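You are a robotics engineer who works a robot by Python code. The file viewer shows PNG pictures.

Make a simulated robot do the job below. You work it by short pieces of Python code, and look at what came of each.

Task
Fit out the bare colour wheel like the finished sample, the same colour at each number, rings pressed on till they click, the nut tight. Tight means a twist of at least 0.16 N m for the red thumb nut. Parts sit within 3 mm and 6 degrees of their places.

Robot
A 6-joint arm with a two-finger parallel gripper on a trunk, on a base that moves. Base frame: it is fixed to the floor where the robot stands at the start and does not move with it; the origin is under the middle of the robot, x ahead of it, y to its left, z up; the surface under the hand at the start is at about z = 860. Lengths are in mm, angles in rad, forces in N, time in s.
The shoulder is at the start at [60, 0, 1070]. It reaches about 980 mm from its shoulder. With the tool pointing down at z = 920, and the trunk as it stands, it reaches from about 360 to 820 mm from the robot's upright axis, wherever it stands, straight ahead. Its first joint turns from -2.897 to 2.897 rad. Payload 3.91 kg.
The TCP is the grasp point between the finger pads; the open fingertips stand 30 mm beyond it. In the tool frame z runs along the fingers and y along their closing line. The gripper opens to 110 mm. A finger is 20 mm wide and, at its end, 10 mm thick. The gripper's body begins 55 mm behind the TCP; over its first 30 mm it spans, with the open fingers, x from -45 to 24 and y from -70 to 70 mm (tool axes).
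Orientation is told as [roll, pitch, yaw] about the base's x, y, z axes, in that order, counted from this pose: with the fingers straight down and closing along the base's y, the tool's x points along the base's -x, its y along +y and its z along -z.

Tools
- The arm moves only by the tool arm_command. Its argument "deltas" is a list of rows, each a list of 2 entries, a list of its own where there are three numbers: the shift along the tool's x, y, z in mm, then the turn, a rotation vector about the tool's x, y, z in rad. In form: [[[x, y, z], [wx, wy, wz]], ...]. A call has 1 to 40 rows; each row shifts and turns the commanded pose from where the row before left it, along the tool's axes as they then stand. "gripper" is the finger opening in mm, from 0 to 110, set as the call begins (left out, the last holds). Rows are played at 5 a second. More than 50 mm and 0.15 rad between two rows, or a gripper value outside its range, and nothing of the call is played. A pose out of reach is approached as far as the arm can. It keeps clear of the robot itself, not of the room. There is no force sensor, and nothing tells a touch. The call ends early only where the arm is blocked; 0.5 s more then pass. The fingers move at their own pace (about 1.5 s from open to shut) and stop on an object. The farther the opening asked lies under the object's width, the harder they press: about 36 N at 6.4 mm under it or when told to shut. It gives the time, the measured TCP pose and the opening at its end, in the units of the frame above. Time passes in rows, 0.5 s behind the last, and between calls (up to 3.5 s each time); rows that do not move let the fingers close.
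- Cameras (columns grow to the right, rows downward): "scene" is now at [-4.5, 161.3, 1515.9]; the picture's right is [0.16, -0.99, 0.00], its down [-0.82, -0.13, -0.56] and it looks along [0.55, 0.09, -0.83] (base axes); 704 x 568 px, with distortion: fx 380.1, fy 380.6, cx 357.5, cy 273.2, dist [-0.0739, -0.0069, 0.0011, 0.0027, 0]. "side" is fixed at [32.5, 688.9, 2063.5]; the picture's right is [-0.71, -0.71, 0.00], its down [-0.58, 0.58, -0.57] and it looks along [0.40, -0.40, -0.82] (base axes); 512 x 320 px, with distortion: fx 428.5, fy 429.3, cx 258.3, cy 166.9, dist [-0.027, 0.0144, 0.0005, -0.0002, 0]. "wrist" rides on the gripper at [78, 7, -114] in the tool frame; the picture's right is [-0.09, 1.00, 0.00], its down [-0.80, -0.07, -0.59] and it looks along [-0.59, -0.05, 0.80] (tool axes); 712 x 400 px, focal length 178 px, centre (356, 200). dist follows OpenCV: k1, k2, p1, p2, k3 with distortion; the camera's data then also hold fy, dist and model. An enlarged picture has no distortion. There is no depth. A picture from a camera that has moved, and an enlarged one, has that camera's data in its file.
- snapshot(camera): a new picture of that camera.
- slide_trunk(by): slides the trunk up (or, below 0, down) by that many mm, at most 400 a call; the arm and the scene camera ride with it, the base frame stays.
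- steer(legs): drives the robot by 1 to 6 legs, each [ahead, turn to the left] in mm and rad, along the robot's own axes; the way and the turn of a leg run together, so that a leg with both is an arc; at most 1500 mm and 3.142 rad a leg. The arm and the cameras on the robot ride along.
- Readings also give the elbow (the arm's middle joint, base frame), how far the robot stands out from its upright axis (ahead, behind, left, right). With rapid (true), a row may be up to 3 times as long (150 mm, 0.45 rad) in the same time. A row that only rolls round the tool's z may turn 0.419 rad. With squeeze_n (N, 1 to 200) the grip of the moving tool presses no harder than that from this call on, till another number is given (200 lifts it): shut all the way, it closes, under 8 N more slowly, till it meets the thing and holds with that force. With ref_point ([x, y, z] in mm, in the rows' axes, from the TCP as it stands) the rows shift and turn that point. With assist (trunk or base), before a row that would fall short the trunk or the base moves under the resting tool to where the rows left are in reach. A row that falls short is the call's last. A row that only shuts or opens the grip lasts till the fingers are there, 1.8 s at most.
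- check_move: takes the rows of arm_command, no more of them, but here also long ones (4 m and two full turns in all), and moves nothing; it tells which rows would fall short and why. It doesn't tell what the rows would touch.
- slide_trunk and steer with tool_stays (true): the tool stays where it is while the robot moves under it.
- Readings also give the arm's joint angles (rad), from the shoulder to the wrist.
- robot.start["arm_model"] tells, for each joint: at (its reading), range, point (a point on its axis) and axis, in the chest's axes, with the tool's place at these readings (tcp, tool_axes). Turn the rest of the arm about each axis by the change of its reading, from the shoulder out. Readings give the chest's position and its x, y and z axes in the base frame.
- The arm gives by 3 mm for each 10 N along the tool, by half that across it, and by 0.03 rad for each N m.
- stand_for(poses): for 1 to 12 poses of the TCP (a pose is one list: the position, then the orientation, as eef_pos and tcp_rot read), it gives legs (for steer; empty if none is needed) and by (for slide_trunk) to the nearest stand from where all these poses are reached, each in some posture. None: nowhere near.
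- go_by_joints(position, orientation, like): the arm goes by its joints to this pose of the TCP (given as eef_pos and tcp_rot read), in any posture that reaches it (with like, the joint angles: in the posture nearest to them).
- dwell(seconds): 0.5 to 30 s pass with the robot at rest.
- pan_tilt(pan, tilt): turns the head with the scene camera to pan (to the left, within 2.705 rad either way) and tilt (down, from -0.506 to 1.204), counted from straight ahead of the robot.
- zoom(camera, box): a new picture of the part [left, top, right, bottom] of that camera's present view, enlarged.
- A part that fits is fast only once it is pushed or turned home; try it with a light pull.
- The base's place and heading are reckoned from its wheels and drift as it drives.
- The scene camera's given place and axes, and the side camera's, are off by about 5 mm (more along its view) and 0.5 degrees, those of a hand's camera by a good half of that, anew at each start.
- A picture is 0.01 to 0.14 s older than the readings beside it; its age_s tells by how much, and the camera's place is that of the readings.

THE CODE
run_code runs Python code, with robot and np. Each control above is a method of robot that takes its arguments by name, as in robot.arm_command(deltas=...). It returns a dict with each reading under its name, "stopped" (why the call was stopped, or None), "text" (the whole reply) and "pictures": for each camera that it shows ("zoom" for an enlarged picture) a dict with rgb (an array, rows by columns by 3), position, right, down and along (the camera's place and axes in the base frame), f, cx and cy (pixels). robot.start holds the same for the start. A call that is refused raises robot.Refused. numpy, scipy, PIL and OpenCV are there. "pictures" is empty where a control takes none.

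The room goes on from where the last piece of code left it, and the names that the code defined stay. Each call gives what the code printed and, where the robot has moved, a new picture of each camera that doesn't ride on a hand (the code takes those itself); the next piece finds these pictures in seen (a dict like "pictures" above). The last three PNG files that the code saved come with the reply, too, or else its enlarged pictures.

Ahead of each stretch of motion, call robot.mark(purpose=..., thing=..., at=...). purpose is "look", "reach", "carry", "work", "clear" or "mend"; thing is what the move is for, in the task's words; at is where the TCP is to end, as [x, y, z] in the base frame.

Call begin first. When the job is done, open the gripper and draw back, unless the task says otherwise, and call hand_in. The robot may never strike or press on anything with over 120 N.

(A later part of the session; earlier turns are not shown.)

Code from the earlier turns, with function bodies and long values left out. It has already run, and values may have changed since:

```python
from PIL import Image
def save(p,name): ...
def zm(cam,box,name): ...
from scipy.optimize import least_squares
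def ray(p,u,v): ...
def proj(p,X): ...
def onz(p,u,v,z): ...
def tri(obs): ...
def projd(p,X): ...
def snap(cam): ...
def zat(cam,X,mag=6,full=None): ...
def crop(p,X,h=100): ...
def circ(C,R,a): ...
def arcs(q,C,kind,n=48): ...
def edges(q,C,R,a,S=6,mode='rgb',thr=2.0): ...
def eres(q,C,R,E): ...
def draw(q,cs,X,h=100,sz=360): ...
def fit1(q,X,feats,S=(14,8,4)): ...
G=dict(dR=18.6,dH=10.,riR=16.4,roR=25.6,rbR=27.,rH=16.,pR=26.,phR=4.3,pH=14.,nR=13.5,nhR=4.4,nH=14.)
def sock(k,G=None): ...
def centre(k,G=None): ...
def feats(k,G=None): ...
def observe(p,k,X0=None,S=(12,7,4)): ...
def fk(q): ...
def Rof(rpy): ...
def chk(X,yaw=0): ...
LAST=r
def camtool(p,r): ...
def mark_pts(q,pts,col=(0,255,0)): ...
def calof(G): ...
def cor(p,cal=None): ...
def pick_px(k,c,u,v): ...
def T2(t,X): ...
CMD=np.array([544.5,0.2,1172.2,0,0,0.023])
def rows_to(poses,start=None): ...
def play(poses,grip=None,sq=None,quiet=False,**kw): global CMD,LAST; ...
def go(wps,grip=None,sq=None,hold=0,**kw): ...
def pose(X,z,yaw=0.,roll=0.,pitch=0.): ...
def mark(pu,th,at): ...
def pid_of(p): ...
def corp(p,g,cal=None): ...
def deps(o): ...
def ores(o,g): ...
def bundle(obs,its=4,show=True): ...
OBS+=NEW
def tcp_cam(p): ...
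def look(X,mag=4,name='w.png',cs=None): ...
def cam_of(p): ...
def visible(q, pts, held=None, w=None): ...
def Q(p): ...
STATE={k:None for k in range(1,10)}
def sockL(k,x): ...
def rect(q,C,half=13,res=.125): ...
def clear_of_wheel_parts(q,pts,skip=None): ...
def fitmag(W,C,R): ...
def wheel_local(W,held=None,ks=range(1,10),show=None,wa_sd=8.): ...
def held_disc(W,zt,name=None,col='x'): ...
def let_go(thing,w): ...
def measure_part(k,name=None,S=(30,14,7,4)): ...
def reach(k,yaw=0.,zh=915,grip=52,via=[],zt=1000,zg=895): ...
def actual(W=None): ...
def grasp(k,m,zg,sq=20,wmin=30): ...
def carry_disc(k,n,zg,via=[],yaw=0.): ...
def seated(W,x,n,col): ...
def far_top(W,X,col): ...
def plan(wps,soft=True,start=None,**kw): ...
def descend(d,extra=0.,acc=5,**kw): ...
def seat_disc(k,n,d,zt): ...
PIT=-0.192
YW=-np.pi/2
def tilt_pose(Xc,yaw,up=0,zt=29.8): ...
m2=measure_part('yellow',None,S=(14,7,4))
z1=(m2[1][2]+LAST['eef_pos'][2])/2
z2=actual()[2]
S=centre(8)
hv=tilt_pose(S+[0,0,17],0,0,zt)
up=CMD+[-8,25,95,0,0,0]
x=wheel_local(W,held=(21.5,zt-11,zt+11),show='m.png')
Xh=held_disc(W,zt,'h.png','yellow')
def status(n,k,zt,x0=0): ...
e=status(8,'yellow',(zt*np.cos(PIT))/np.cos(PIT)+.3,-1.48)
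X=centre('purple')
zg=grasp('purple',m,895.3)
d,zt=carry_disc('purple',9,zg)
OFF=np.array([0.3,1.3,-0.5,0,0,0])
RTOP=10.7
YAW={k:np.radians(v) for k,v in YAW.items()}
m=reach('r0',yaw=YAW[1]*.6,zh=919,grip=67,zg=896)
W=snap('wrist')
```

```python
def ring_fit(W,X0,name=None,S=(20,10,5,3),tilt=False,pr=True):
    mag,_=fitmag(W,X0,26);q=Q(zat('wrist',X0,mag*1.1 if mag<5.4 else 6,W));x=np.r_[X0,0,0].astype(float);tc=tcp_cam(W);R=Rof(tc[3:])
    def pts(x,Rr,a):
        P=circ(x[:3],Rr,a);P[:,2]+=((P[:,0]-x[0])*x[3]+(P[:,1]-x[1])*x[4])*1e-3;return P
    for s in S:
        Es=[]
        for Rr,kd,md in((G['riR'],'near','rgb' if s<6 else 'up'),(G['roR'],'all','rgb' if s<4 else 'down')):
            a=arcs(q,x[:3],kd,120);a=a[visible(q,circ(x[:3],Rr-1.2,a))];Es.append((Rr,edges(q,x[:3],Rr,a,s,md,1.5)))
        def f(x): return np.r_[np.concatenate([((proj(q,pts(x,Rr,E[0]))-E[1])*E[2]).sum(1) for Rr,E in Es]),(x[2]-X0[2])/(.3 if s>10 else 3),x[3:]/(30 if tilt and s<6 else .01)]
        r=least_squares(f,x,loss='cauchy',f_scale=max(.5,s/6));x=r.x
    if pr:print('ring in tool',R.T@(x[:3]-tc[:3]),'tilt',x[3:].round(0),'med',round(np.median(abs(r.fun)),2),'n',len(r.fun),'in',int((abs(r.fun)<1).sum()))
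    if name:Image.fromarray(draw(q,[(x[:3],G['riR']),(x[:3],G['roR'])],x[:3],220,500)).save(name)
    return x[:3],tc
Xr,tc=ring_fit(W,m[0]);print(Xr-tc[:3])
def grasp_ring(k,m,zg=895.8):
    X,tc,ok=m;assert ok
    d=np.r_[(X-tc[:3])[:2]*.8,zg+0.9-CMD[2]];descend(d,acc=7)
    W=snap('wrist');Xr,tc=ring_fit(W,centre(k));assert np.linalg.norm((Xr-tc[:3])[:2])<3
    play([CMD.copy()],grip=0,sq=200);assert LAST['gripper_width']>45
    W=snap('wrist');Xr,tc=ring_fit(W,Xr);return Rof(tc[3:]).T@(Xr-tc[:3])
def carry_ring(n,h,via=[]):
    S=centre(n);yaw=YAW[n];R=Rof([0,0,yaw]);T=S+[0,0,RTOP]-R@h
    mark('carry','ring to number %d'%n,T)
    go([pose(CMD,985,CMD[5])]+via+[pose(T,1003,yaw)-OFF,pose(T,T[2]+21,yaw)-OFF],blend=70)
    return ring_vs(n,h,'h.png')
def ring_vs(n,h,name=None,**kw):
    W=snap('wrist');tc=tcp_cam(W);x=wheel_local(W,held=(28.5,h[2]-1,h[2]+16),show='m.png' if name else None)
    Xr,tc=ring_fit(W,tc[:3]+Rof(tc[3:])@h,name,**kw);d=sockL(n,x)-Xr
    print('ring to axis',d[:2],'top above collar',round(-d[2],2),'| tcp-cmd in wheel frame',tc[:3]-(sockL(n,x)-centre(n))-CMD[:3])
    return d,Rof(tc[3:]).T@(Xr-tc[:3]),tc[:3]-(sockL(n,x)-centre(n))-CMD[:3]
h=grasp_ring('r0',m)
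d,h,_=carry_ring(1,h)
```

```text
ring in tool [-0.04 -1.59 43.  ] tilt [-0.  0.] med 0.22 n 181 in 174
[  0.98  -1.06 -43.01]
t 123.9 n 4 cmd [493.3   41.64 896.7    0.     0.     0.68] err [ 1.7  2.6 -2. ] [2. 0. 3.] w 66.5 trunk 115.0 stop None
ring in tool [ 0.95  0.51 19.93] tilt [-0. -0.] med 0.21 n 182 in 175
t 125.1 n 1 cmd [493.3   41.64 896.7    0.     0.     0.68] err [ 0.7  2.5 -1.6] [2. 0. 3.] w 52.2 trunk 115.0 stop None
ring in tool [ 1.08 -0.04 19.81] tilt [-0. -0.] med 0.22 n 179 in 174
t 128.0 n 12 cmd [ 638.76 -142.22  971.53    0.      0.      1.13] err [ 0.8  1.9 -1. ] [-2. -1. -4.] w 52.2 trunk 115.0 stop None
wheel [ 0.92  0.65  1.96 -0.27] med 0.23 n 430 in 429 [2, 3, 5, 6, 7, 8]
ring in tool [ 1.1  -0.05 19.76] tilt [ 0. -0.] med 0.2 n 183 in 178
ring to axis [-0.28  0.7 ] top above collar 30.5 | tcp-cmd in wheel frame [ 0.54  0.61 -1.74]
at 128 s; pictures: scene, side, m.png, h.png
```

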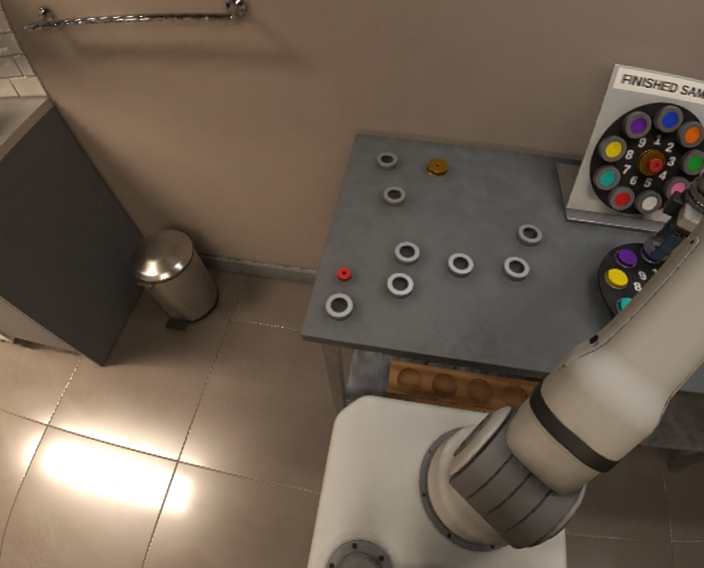

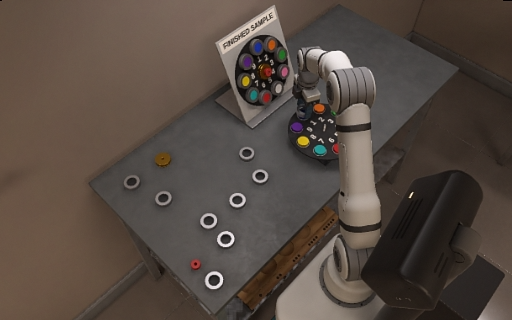

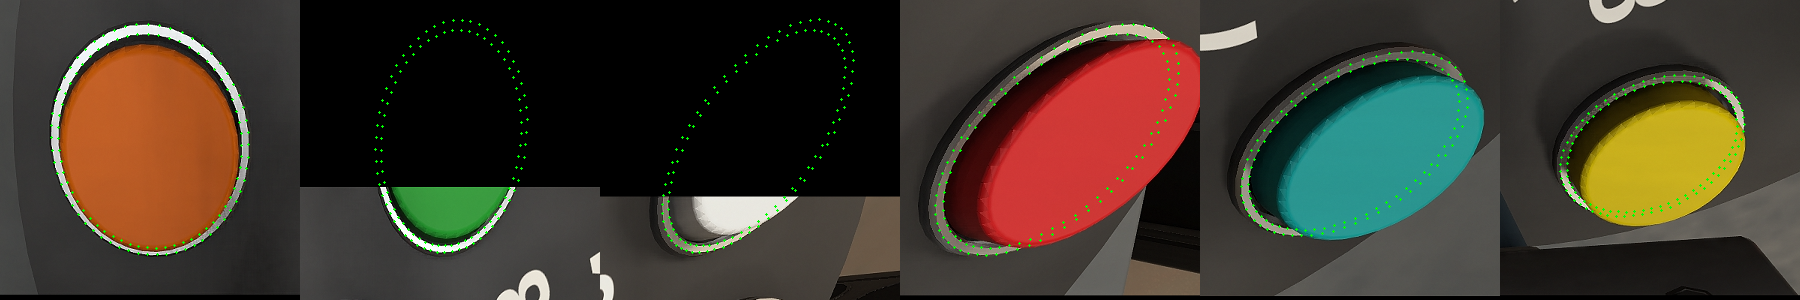

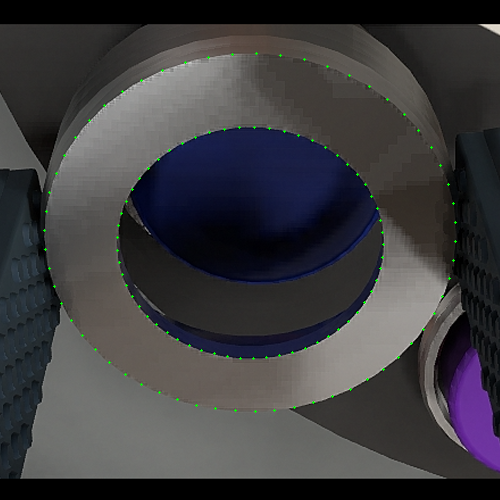

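```python
mark('work','ring at number 1 (press on)',CMD+[0,0,-20,0,0,0])
z_home=CMD[2]+d[2]+RTOP+0.0
descend(np.r_[d[:2]*.85,z_home-1.0-CMD[2]],acc=4)
d,h2,e=ring_vs(1,h,'h.png',tilt=True)
save(zat('side',centre(1),6),'b.png')
```

```text
t 129.3 n 5 cmd [ 638.52 -141.62  950.73    0.      0.      1.13] err [0.7 2.  0.1] [ 3. -1. -5.] w 52.2 trunk 115.0 stop None
wheel [2.48 1.87 0.73 0.58] med 0.23 n 311 in 304 [2, 6, 7, 8]
ring in tool [ 1.09 -0.05 19.77] tilt [1. 0.] med 0.19 n 183 in 173
ring to axis [ 0.02 -0.04] top above collar 11.51 | tcp-cmd in wheel frame [0.51 0.73 0.08]
at 129 s; pictures: scene, side, m.png, h.png, b.png
```

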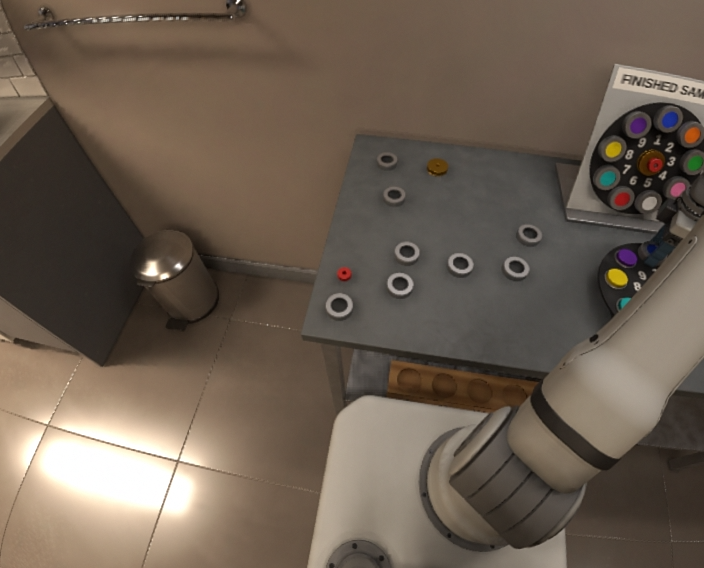

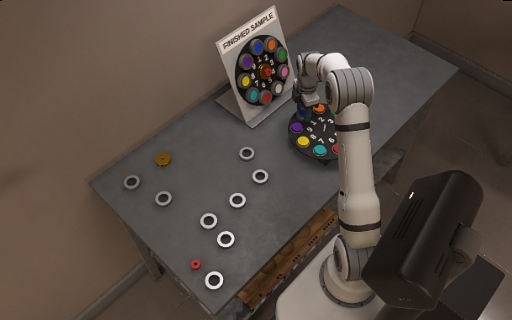

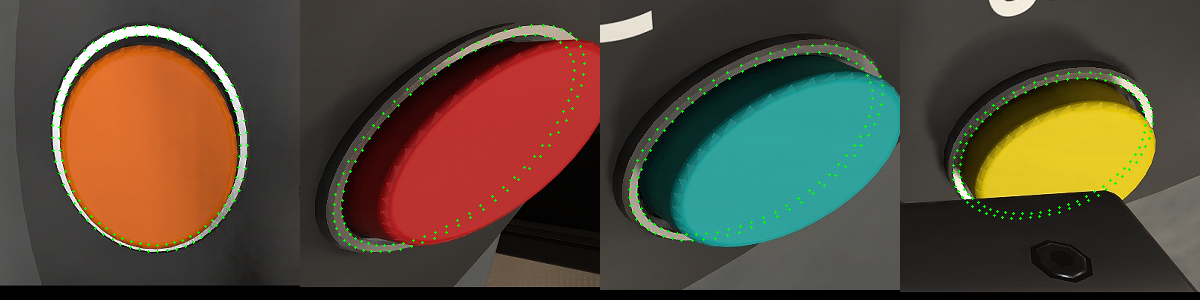

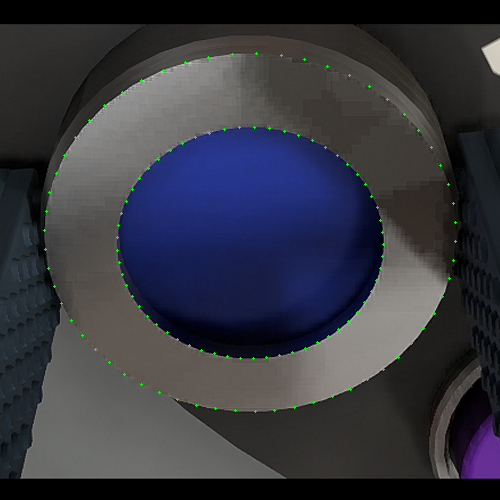

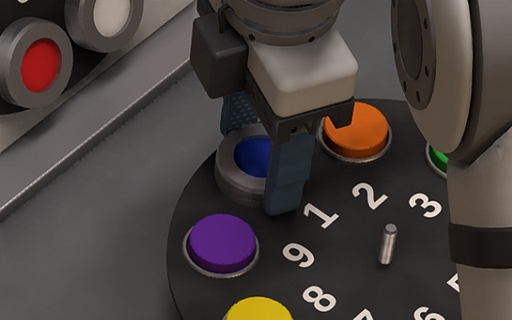

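```python
def dz(v,n=2,**kw):
    return play([CMD+np.array([0,0,v*(i+1)/n,0,0,0]) for i in range(n)],**kw)
dz(-6,2)
d,h2,e=ring_vs(1,h,'h.png',tilt=True)
save(zat('side',centre(1),6),'b.png')
```

```text
t 129.9 n 2 cmd [ 638.52 -141.62  944.73    0.      0.      1.13] err [0.7 2.1 6.1] [ 1.  1. -5.] w 52.2 trunk 115.0 stop None
wheel [2.57 1.79 0.81 0.71] med 0.23 n 311 in 303 [2, 6, 7, 8]
ring in tool [ 1.09 -0.06 19.79] tilt [1. 1.] med 0.22 n 181 in 172
ring to axis [ 0.   -0.04] top above collar 11.43 | tcp-cmd in wheel frame [0.52 0.75 6.01]
at 130 s; pictures: scene, side, m.png, h.png, b.png
```

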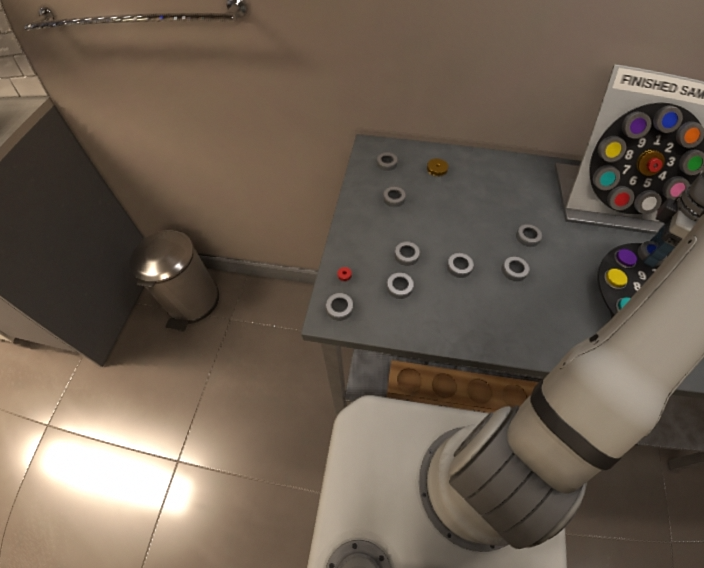

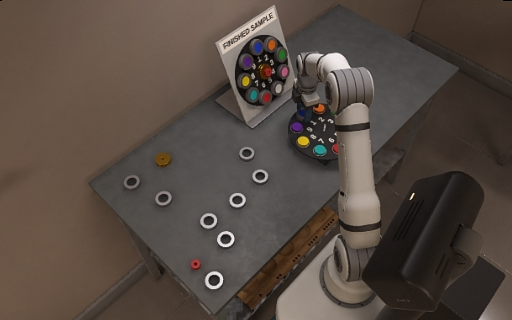

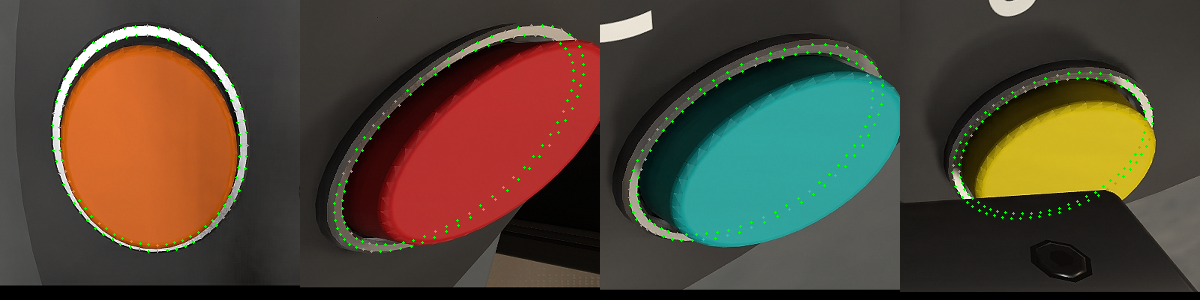

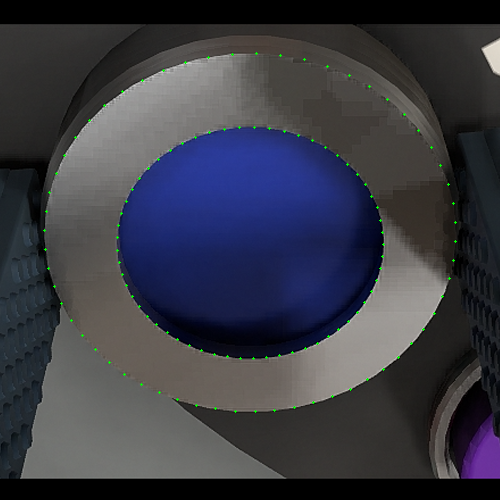

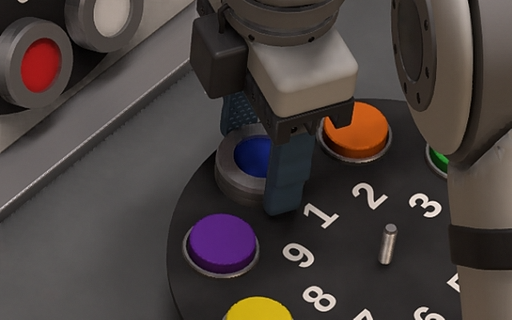

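```python
dz(-6,2)
d,h2,e=ring_vs(1,h,None,tilt=True)
ztop=centre(1)[2]-d[2]+h2[2]
print('contact z',ztop)
```

```text
t 130.7 n 2 cmd [ 638.52 -141.62  938.73    0.      0.      1.13] err [ 0.9  1.6 10.8] [-6.  0. -4.] w 52.5 trunk 115.0 stop None
wheel [ 1.41  2.44  0.54 -0.32] med 0.25 n 305 in 298 [2, 6, 7, 8]
ring in tool [ 1.06 -0.1  17.74] tilt [-0.  1.] med 0.24 n 183 in 173
ring to axis [-0.05 -0.06] top above collar 11.24 | tcp-cmd in wheel frame [0.43 0.82 9.77]
contact z 948.5031701567888
at 131 s; pictures: scene, side, 609_zoom.png, 610_zoom.png, 611_zoom.png
```

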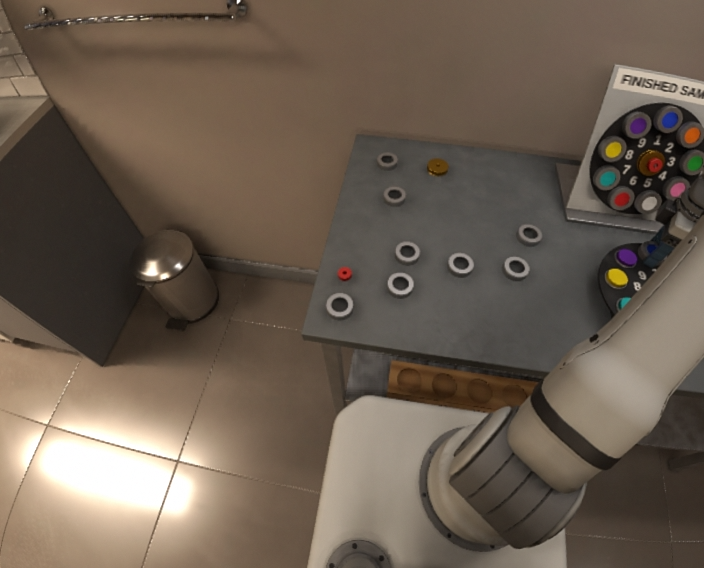

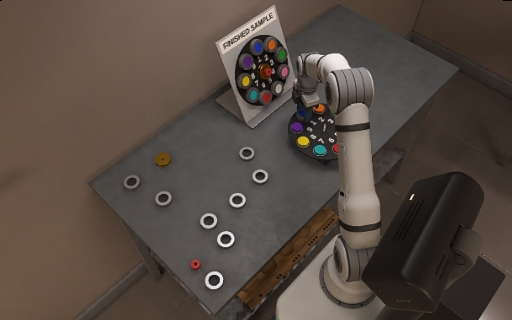

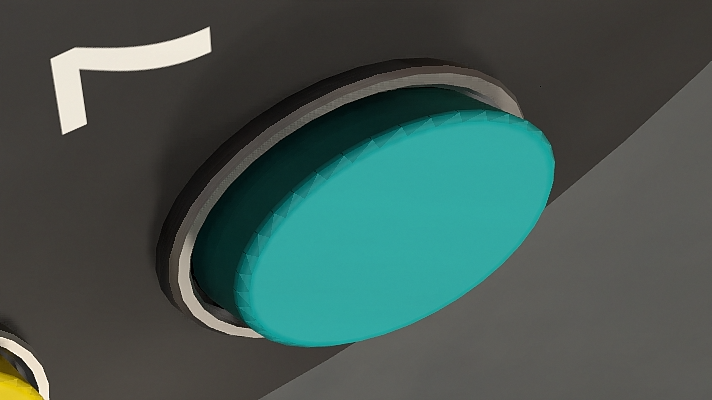

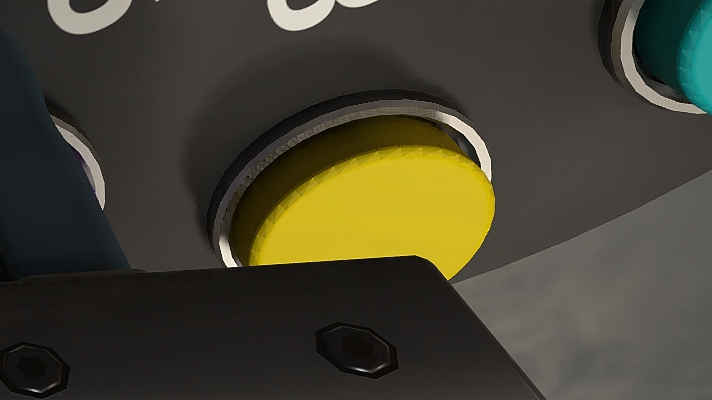

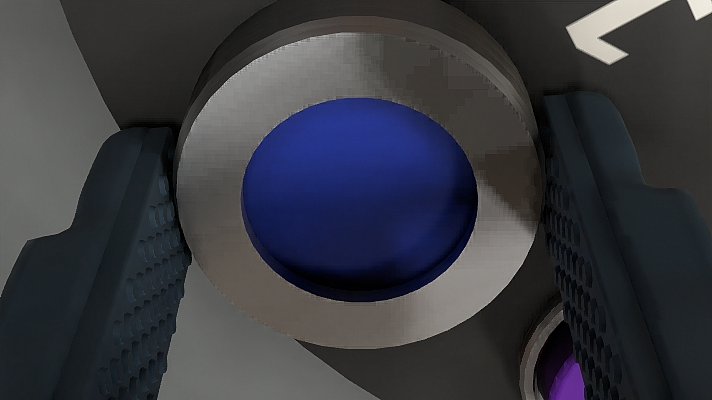

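```python
mark('work','ring at number 1 (light pull)',pose(CMD,949))
dz(951.8-CMD[2],3)
d,h2,e=ring_vs(1,h2,'h.png',tilt=True)
```

```text
t 131.5 n 3 cmd [ 638.52 -141.62  951.8     0.      0.      1.13] err [ 1.   1.6 -2.3] [-6. -2. -5.] w 52.5 trunk 115.0 stop None
wheel [ 1.4   2.49  0.58 -0.25] med 0.25 n 303 in 296 [2, 6, 7, 8]
ring in tool [ 1.09 -0.1  17.72] tilt [-2.  1.] med 0.19 n 179 in 170
ring to axis [-0.05 -0.02] top above collar 11.24 | tcp-cmd in wheel frame [ 0.47  0.79 -3.32]
at 132 s; pictures: scene, side, m.png, h.png
```

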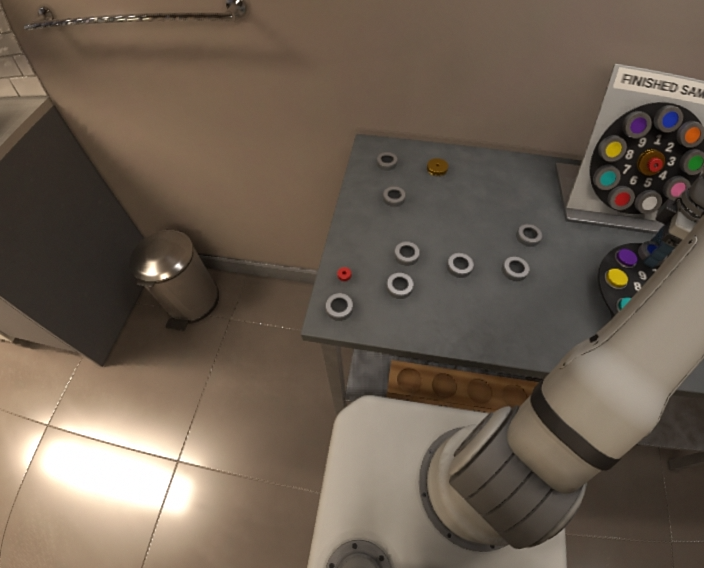

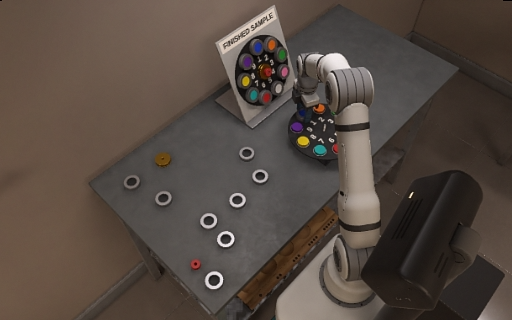

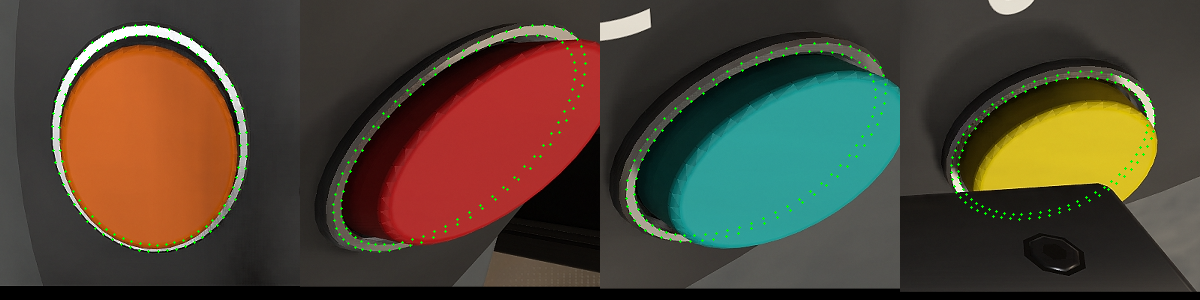

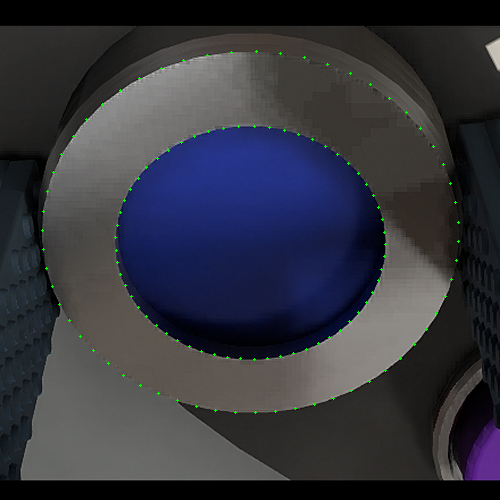

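```python
W=snap('wrist');x=wheel_local(W,held=(28.5,16,34));S=sockL(1,x)
p=zat('wrist',S+[0,0,0],4,W);q=Q(p)
im1=draw(q,[(S+[0,0,-4.03],27.3),(S+[0,0,9.8],27.3)],S,170,900)
# loose ring from the earlier close view
o=[o for o in OBS if o['k']=='r7' and o['p']['cam']=='wrist'][-1];q2=corp(o['p'],G);C=centre('r7')
im2=draw(q2,[(C+[0,0,-15.3],27.3),(C+[0,0,-1.45],27.3)],C-[0,0,6],270,900)
Image.fromarray((np.clip(np.hstack([im1,im2])/255,0,1)**.6*255).astype(np.uint8)).save('m.png')
```

```text
wheel [ 1.4   2.49  0.58 -0.25] med 0.25 n 303 in 296 [2, 6, 7, 8]
at 132 s; pictures: m.png
```

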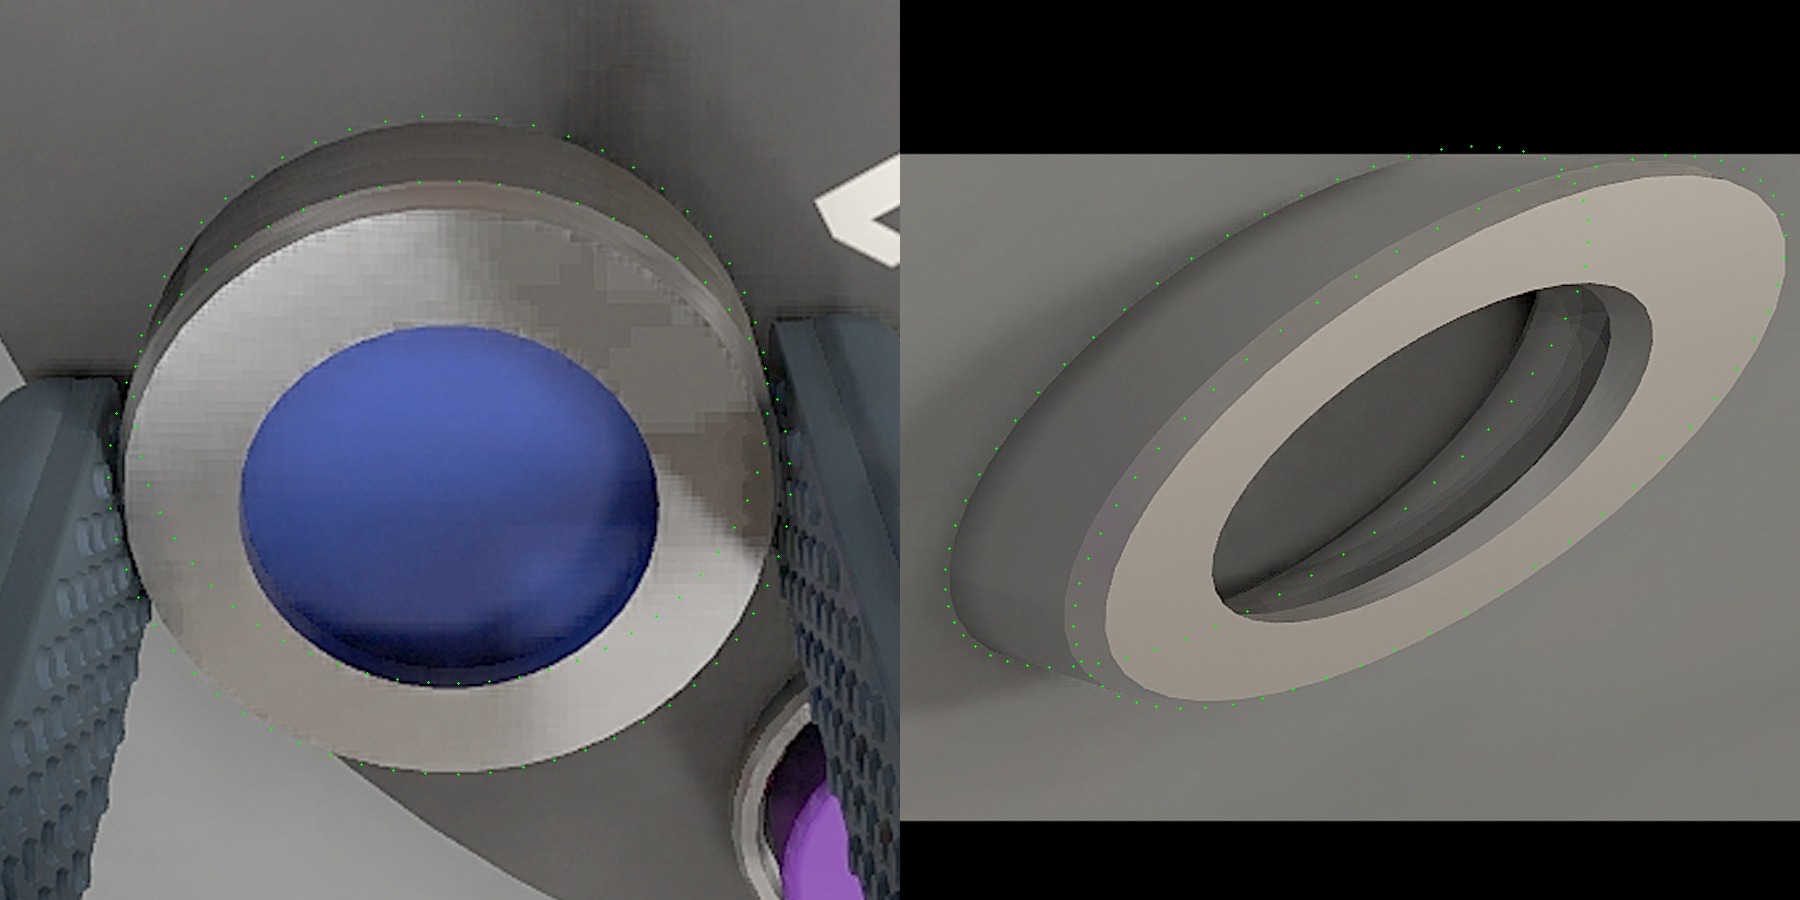

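```python
RTOP=11.3;G['rH']=15.0
def press_ring(n,d,h,over=12.0):
    assert np.linalg.norm(d[:2])<3.5 and 24<-d[2]<38
    zh=CMD[2]+d[2]+RTOP
    mark('work','ring at number %d (press on)'%n,np.r_[CMD[:2]+d[:2],zh])
    t=CMD.copy();t[:2]+=d[:2]*.85;m_=t.copy();m_[2]=CMD[2]-8;z0=CMD[2]
    ps=[]
    for f_,z in((.6,z0-3),(1,z0-9),(1,zh+5),(1,zh+1),(1,zh-2.5),(1,zh-6),(1,zh-9.5),(1,zh-over)):
        p_=CMD+(t-CMD)*f_;p_[2]=z;ps.append(p_)
    play(ps)
    d2,h2,e=ring_vs(n,h,None,tilt=True)
    assert -d2[2]<12.0 and np.linalg.norm(d2[:2])<.8,'ring not down'
    zc=CMD[2]+e[2]
    mark('work','ring at number %d (light pull)'%n,pose(CMD,zc))
    dz(zc+3.4-CMD[2],3)
    d3,h3,e3=ring_vs(n,h2,'h.png',tilt=True)
    ok=(-d3[2]<-d2[2]+.3) and e3[2]<-2.6
    print('RING',n,'holds' if ok else 'NOT HELD','press N~',round((e[2]+.7)/.3),'pull N~',round(-(e3[2]+.7)/.3))
    assert ok
    STATE[n]='ring';let_go('ring at number %d'%n,63)
def fetch_ring(k,n,yaw=None,via1=[],via2=[]):
    m=reach(k,yaw=YAW[n] if yaw is None else yaw,zh=919,grip=67,zg=896,via=via1)
    h=grasp_ring(k,m);return carry_ring(n,h,via2)
STATE[1]='ring';let_go('ring at number 1',63)
d,h,_=fetch_ring('r1',2,yaw=np.radians(45))
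```

```text
t 132.3 n 1 cmd [ 638.52 -141.62  951.8     0.      0.      1.13] err [ 1.6  1.2 -1.3] [3. 3. 6.] w 63.3 trunk 115.0 stop None
t 135.3 n 13 cmd [587.56 126.35 919.5    0.     0.     0.79] err [ 1.4  2.  -0.9] [1. 1. 4.] w 66.7 trunk 115.0 stop None
r1 seen-model [0.96 0.93] rel tcp [ -0.89  -0.9  -44.42] camerr [2.14 3.14 0.4 ] med 0.5 n 108
t 136.3 n 4 cmd [586.85 125.63 896.7    0.     0.     0.79] err [ 1.6  3.5 -0.6] [1. 1. 4.] w 66.7 trunk 115.0 stop None
ring in tool [ 0.23 -0.61 20.59] tilt [ 0. -0.] med 0.23 n 183 in 180
t 137.5 n 1 cmd [586.85 125.63 896.7    0.     0.     0.79] err [ 1.1  3.4 -0.8] [-1.  1.  4.] w 51.9 trunk 115.0 stop None
ring in tool [ 0.1  -0.05 20.35] tilt [-0. -0.] med 0.23 n 182 in 173
t 140.7 n 14 cmd [ 617.12 -203.91  972.68    0.      0.      0.61] err [ 2.3  1.9 -0.8] [5. 4. 1.] w 51.9 trunk 115.0 stop None
wheel [ 0.74  1.19  1.04 -0.49] med 0.25 n 432 in 410 [2, 3, 4, 6, 7, 8, 9]
ring in tool [ 0.02 -0.05 20.51] tilt [-0.  0.] med 0.23 n 183 in 176
ring to axis [-1.56  0.47] top above collar 31.35 | tcp-cmd in wheel frame [ 1.89  0.81 -1.28]
at 141 s; pictures: scene, side, part.png, h.png
```

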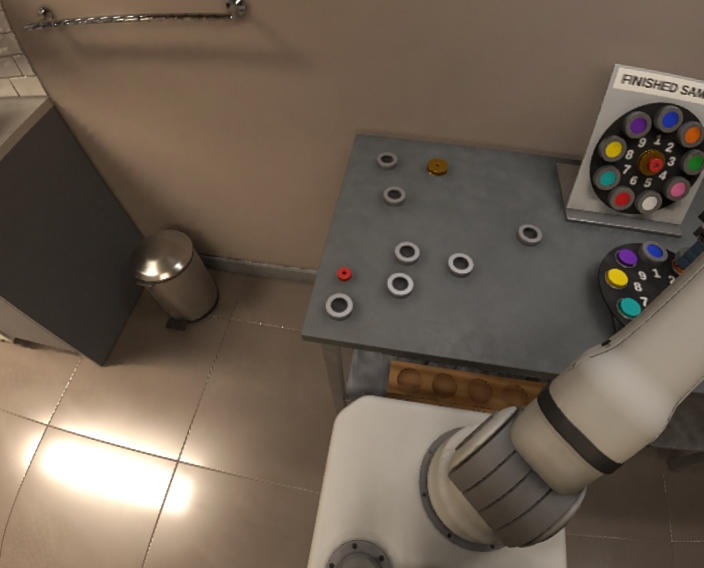

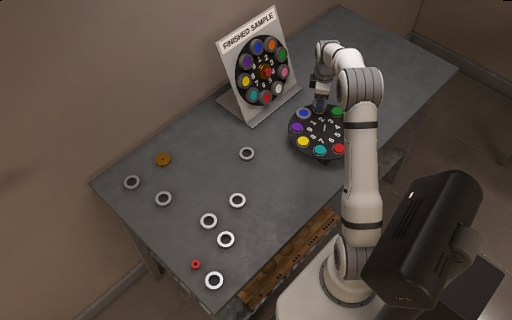

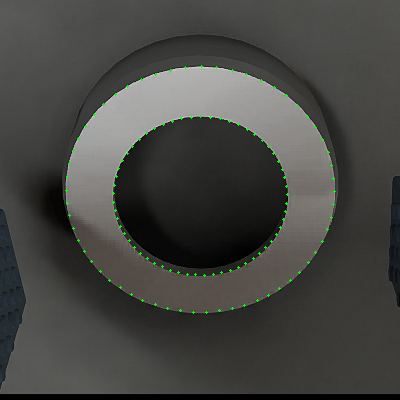

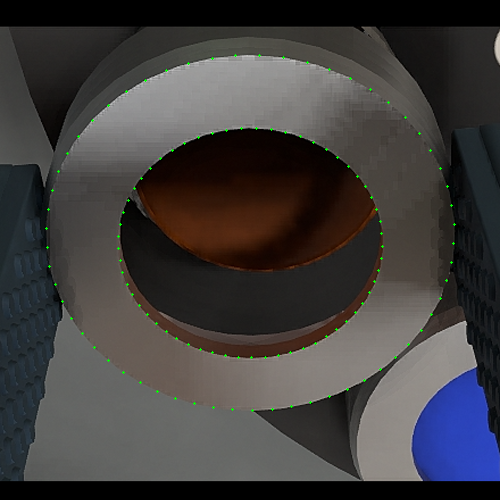

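```python
OFF=np.array([0.8,1.1,-0.6,0,0,0])
press_ring(2,d,h)
```

```text
t 142.7 n 8 cmd [ 615.79 -203.52  940.62    0.      0.      0.61] err [ 1.4  1.8 10. ] [-5.  0. -2.] w 51.2 trunk 115.0 stop None
wheel [ 0.51  1.24  1.71 -0.  ] med 0.21 n 334 in 317 [3, 4, 6, 7, 8]
ring in tool [ 0.05 -0.08 18.64] tilt [1. 1.] med 0.19 n 180 in 174
ring to axis [ 0.01 -0.03] top above collar 11.4 | tcp-cmd in wheel frame [1.49 1.02 8.94]
t 143.4 n 3 cmd [ 615.79 -203.52  952.97    0.      0.      0.61] err [ 1.5  1.7 -2.6] [-3.  0.  0.] w 51.0 trunk 115.0 stop None
wheel [ 1.59  1.29  1.75 -0.11] med 0.24 n 328 in 313 [3, 4, 6, 7, 8]
ring in tool [-0.01 -0.09 18.27] tilt [-1.  3.] med 0.16 n 175 in 169
ring to axis [-0.03  0.  ] top above collar 11.26 | tcp-cmd in wheel frame [ 1.52  0.92 -3.91]
RING 2 holds press N~ 32 pull N~ 11
t 144.3 n 1 cmd [ 615.79 -203.52  952.97    0.      0.      0.61] err [1.5 1.9 0.5] [-3.  0.  0.] w 63.0 trunk 115.0 stop None
at 144 s; pictures: scene, side, m.png, h.png
```

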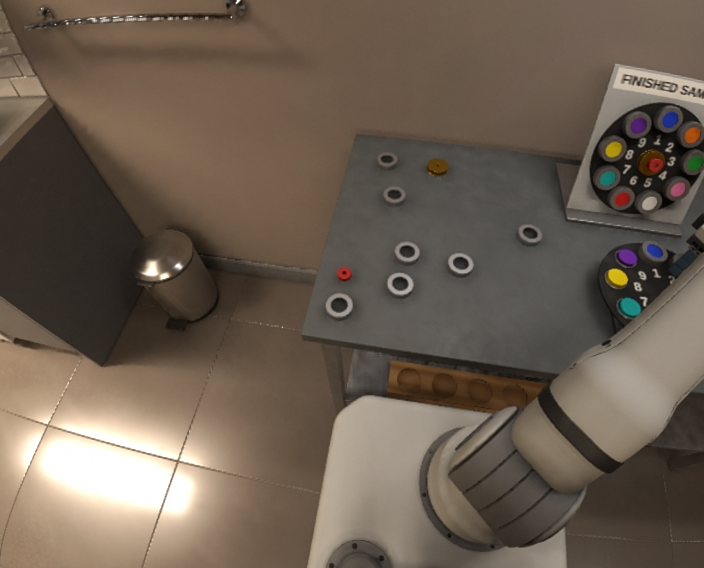

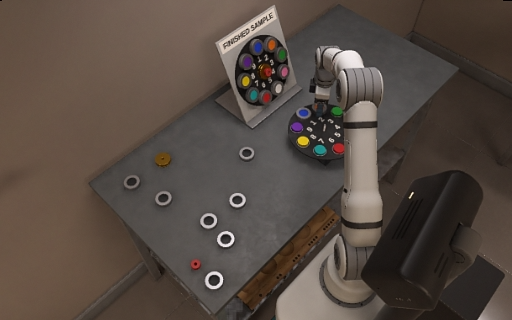

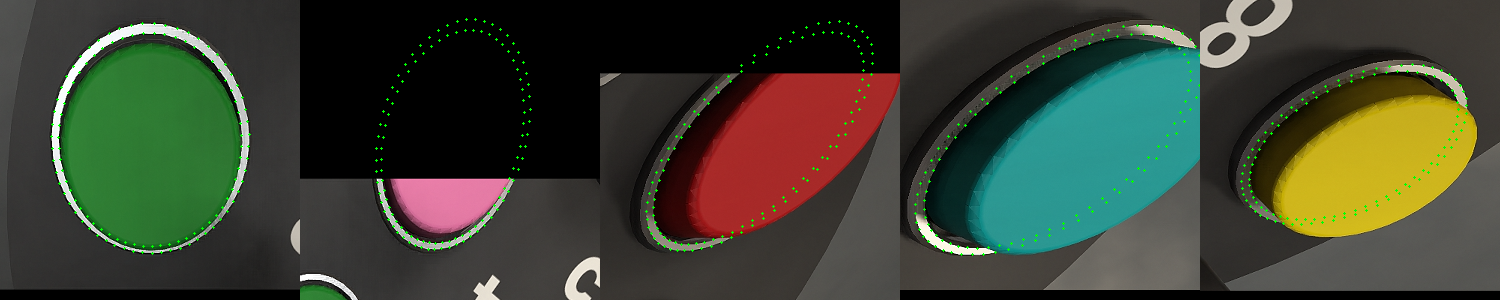

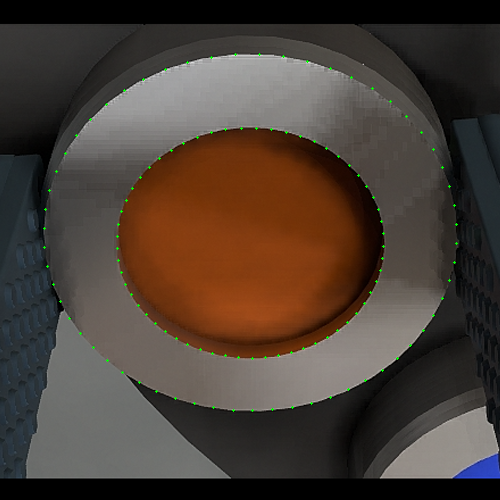

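```python
d,h,_=fetch_ring('r2',3,yaw=np.radians(15))
press_ring(3,d,h)
```

```text
t 147.2 n 13 cmd [686.26  91.28 919.6    0.     0.     0.26] err [-0.2  3.1 -1.2] [ 1.  0. -1.] w 67.7 trunk 115.0 stop None
r2 seen-model [0.64 0.98] rel tcp [  1.35  -1.15 -43.94] camerr [ 0.09  3.23 -0.19] med 0.2 n 106
t 148.5 n 4 cmd [687.34  90.35 896.7    0.     0.     0.26] err [ 0.4  1.3 -1.8] [ 1. -1. -1.] w 67.7 trunk 115.0 stop None
ring in tool [ 0.04  0.4  20.58] tilt [0. 0.] med 0.21 n 180 in 179
t 149.6 n 1 cmd [687.34  90.35 896.7    0.     0.     0.26] err [ 0.5  0.6 -1.5] [ 3.  0. -1.] w 51.1 trunk 115.0 stop None
ring in tool [ 0.22 -0.06 20.2 ] tilt [-0. -0.] med 0.21 n 180 in 171
t 153.0 n 15 cmd [ 561.4  -236.65  972.62    0.      0.      0.  ] err [ 0.1  2.9 -0.8] [-2. -4.  3.] w 51.1 trunk 115.0 stop None
wheel [ 0.01  0.41  1.08 -0.7 ] med 0.25 n 428 in 422 [4, 5, 6, 7, 8, 9]
ring in tool [ 0.28 -0.06 20.08] tilt [0. 0.] med 0.19 n 172 in 162
ring to axis [0.06 0.58] top above collar 31.84 | tcp-cmd in wheel frame [ 0.74  0.52 -1.18]
t 154.8 n 8 cmd [ 561.46 -236.16  940.08    0.      0.      0.  ] err [ 1.2  1.4 11. ] [-6. -6.  4.] w 51.1 trunk 115.0 stop None
wheel [ 0.55  0.55  0.19 -1.01] med 0.24 n 379 in 369 [4, 5, 6, 7, 8, 9]
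ring in tool [ 0.26 -0.1  19.97] tilt [ 1. -1.] med 0.2 n 176 in 164
ring to axis [-0.03 -0.04] top above collar 11.55 | tcp-cmd in wheel frame [ 0.67  0.81 10.96]
t 155.7 n 3 cmd [ 561.46 -236.16  954.45    0.      0.      0.  ] err [ 1.3  1.3 -3.4] [-5. -4.  0.] w 51.1 trunk 115.0 stop None
wheel [ 0.59  0.37  1.49 -0.78] med 0.25 n 386 in 375 [4, 5, 6, 7, 8, 9]
ring in tool [ 0.28 -0.09 19.92] tilt [-0.  3.] med 0.16 n 177 in 165
ring to axis [-0.02  0.02] top above collar 11.13 | tcp-cmd in wheel frame [ 0.74  0.69 -3.87]
RING 3 holds press N~ 39 pull N~ 11
t 156.8 n 1 cmd [ 561.46 -236.16  954.45    0.      0.      0.  ] err [0.1 2.9 1. ] [ 3. -1.  4.] w 63.1 trunk 115.0 stop None
at 157 s; pictures: scene, side, part.png, m.png, h.png
```

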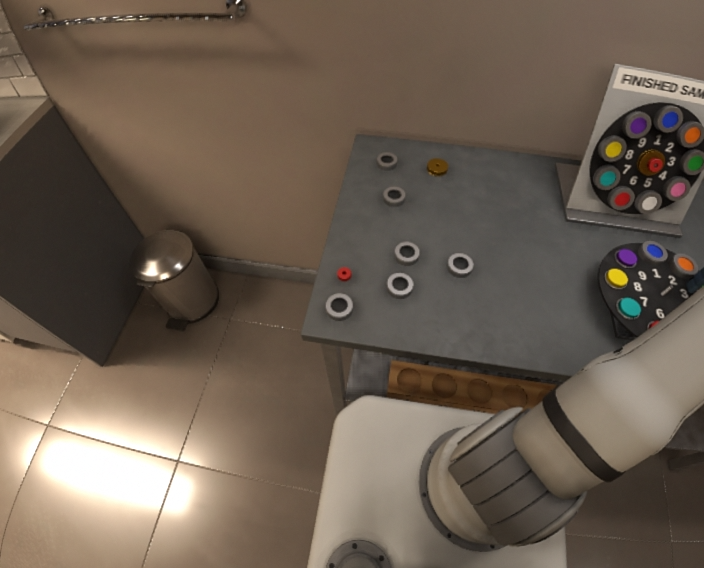

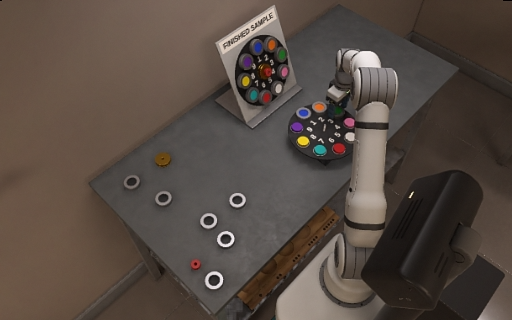

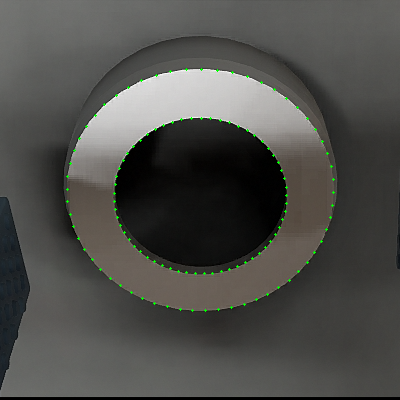

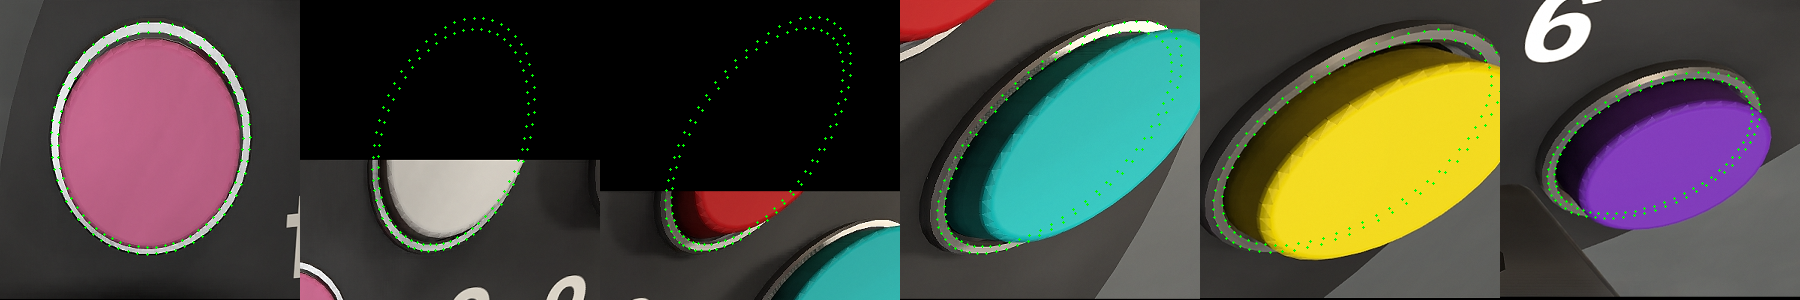

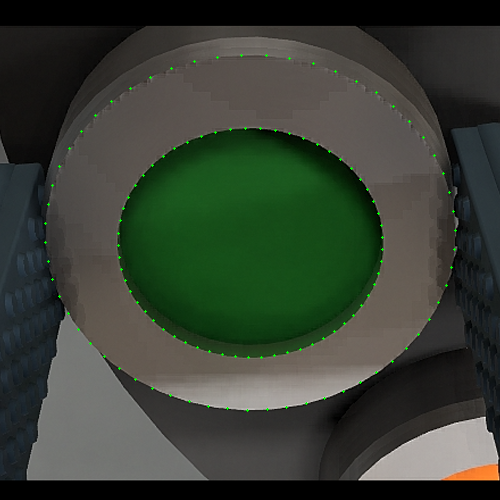

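```python
d,h,_=fetch_ring('r3',4,yaw=np.radians(-6))
press_ring(4,d,h)
```

```text
t 160.7 n 17 cmd [574.96 242.96 919.6    0.     0.    -0.1 ] err [ 2.6  2.3 -1. ] [ 1. -1.  7.] w 67.3 trunk 115.0 stop None
r3 seen-model [0.3  0.07] rel tcp [ -0.08  -0.35 -43.73] camerr [ 1.18  1.51 -0.4 ] med 0.54 n 106
t 161.9 n 4 cmd [574.9  242.68 896.7    0.     0.    -0.1 ] err [ 1.4  3.5 -0.5] [ 1. -1.  7.] w 67.3 trunk 115.0 stop None
ring in tool [ 0.19 -1.61 20.93] tilt [-0. -0.] med 0.24 n 180 in 163
t 162.9 n 1 cmd [574.9  242.68 896.7    0.     0.    -0.1 ] err [ 1.5  3.5 -0.6] [ 1. -1.  7.] w 51.5 trunk 115.0 stop None
ring in tool [ 0.16 -0.07 20.49] tilt [-0.  0.] med 0.24 n 178 in 157
t 167.0 n 18 cmd [ 497.78 -226.28  972.92    0.      0.     -0.21] err [-0.5  2.  -1. ] [-1.  1. -3.] w 51.5 trunk 115.0 stop None
wheel [-0.14  0.99  0.79  0.82] med 0.22 n 362 in 357 [3, 5, 6, 7, 8]
ring in tool [ 0.06 -0.07 20.53] tilt [-0.  0.] med 0.2 n 180 in 164
ring to axis [0.72 0.75] top above collar 31.49 | tcp-cmd in wheel frame [ 0.01  0.39 -1.37]
t 168.8 n 8 cmd [ 498.39 -225.65  940.73    0.      0.     -0.21] err [0.4 1.4 9.3] [-2. -4. -8.] w 51.1 trunk 115.0 stop None
wheel [1.08 0.91 1.33 0.91] med 0.23 n 317 in 313 [5, 6, 7, 8]
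ring in tool [ 0.27 -0.08 18.8 ] tilt [0. 0.] med 0.2 n 179 in 166
ring to axis [-0.05  0.01] top above collar 11.38 | tcp-cmd in wheel frame [0.3  0.52 8.98]
t 169.6 n 3 cmd [ 498.39 -225.65  953.1     0.      0.     -0.21] err [ 0.5  1.4 -3.1] [-2. -2. -6.] w 51.3 trunk 115.0 stop None
wheel [-0.11  1.25  1.73  0.28] med 0.23 n 318 in 313 [5, 6, 7, 8]
ring in tool [ 0.27 -0.08 18.79] tilt [0. 1.] med 0.21 n 180 in 162
ring to axis [-0.06  0.01] top above collar 11.31 | tcp-cmd in wheel frame [ 0.31  0.52 -3.48]
RING 4 holds press N~ 32 pull N~ 9
t 170.3 n 1 cmd [ 498.39 -225.65  953.1     0.      0.     -0.21] err [ 2.3  2.2 -0.6] [-4. -4.  4.] w 63.0 trunk 115.0 stop None
at 170 s; pictures: scene, side, part.png, m.png, h.png
```

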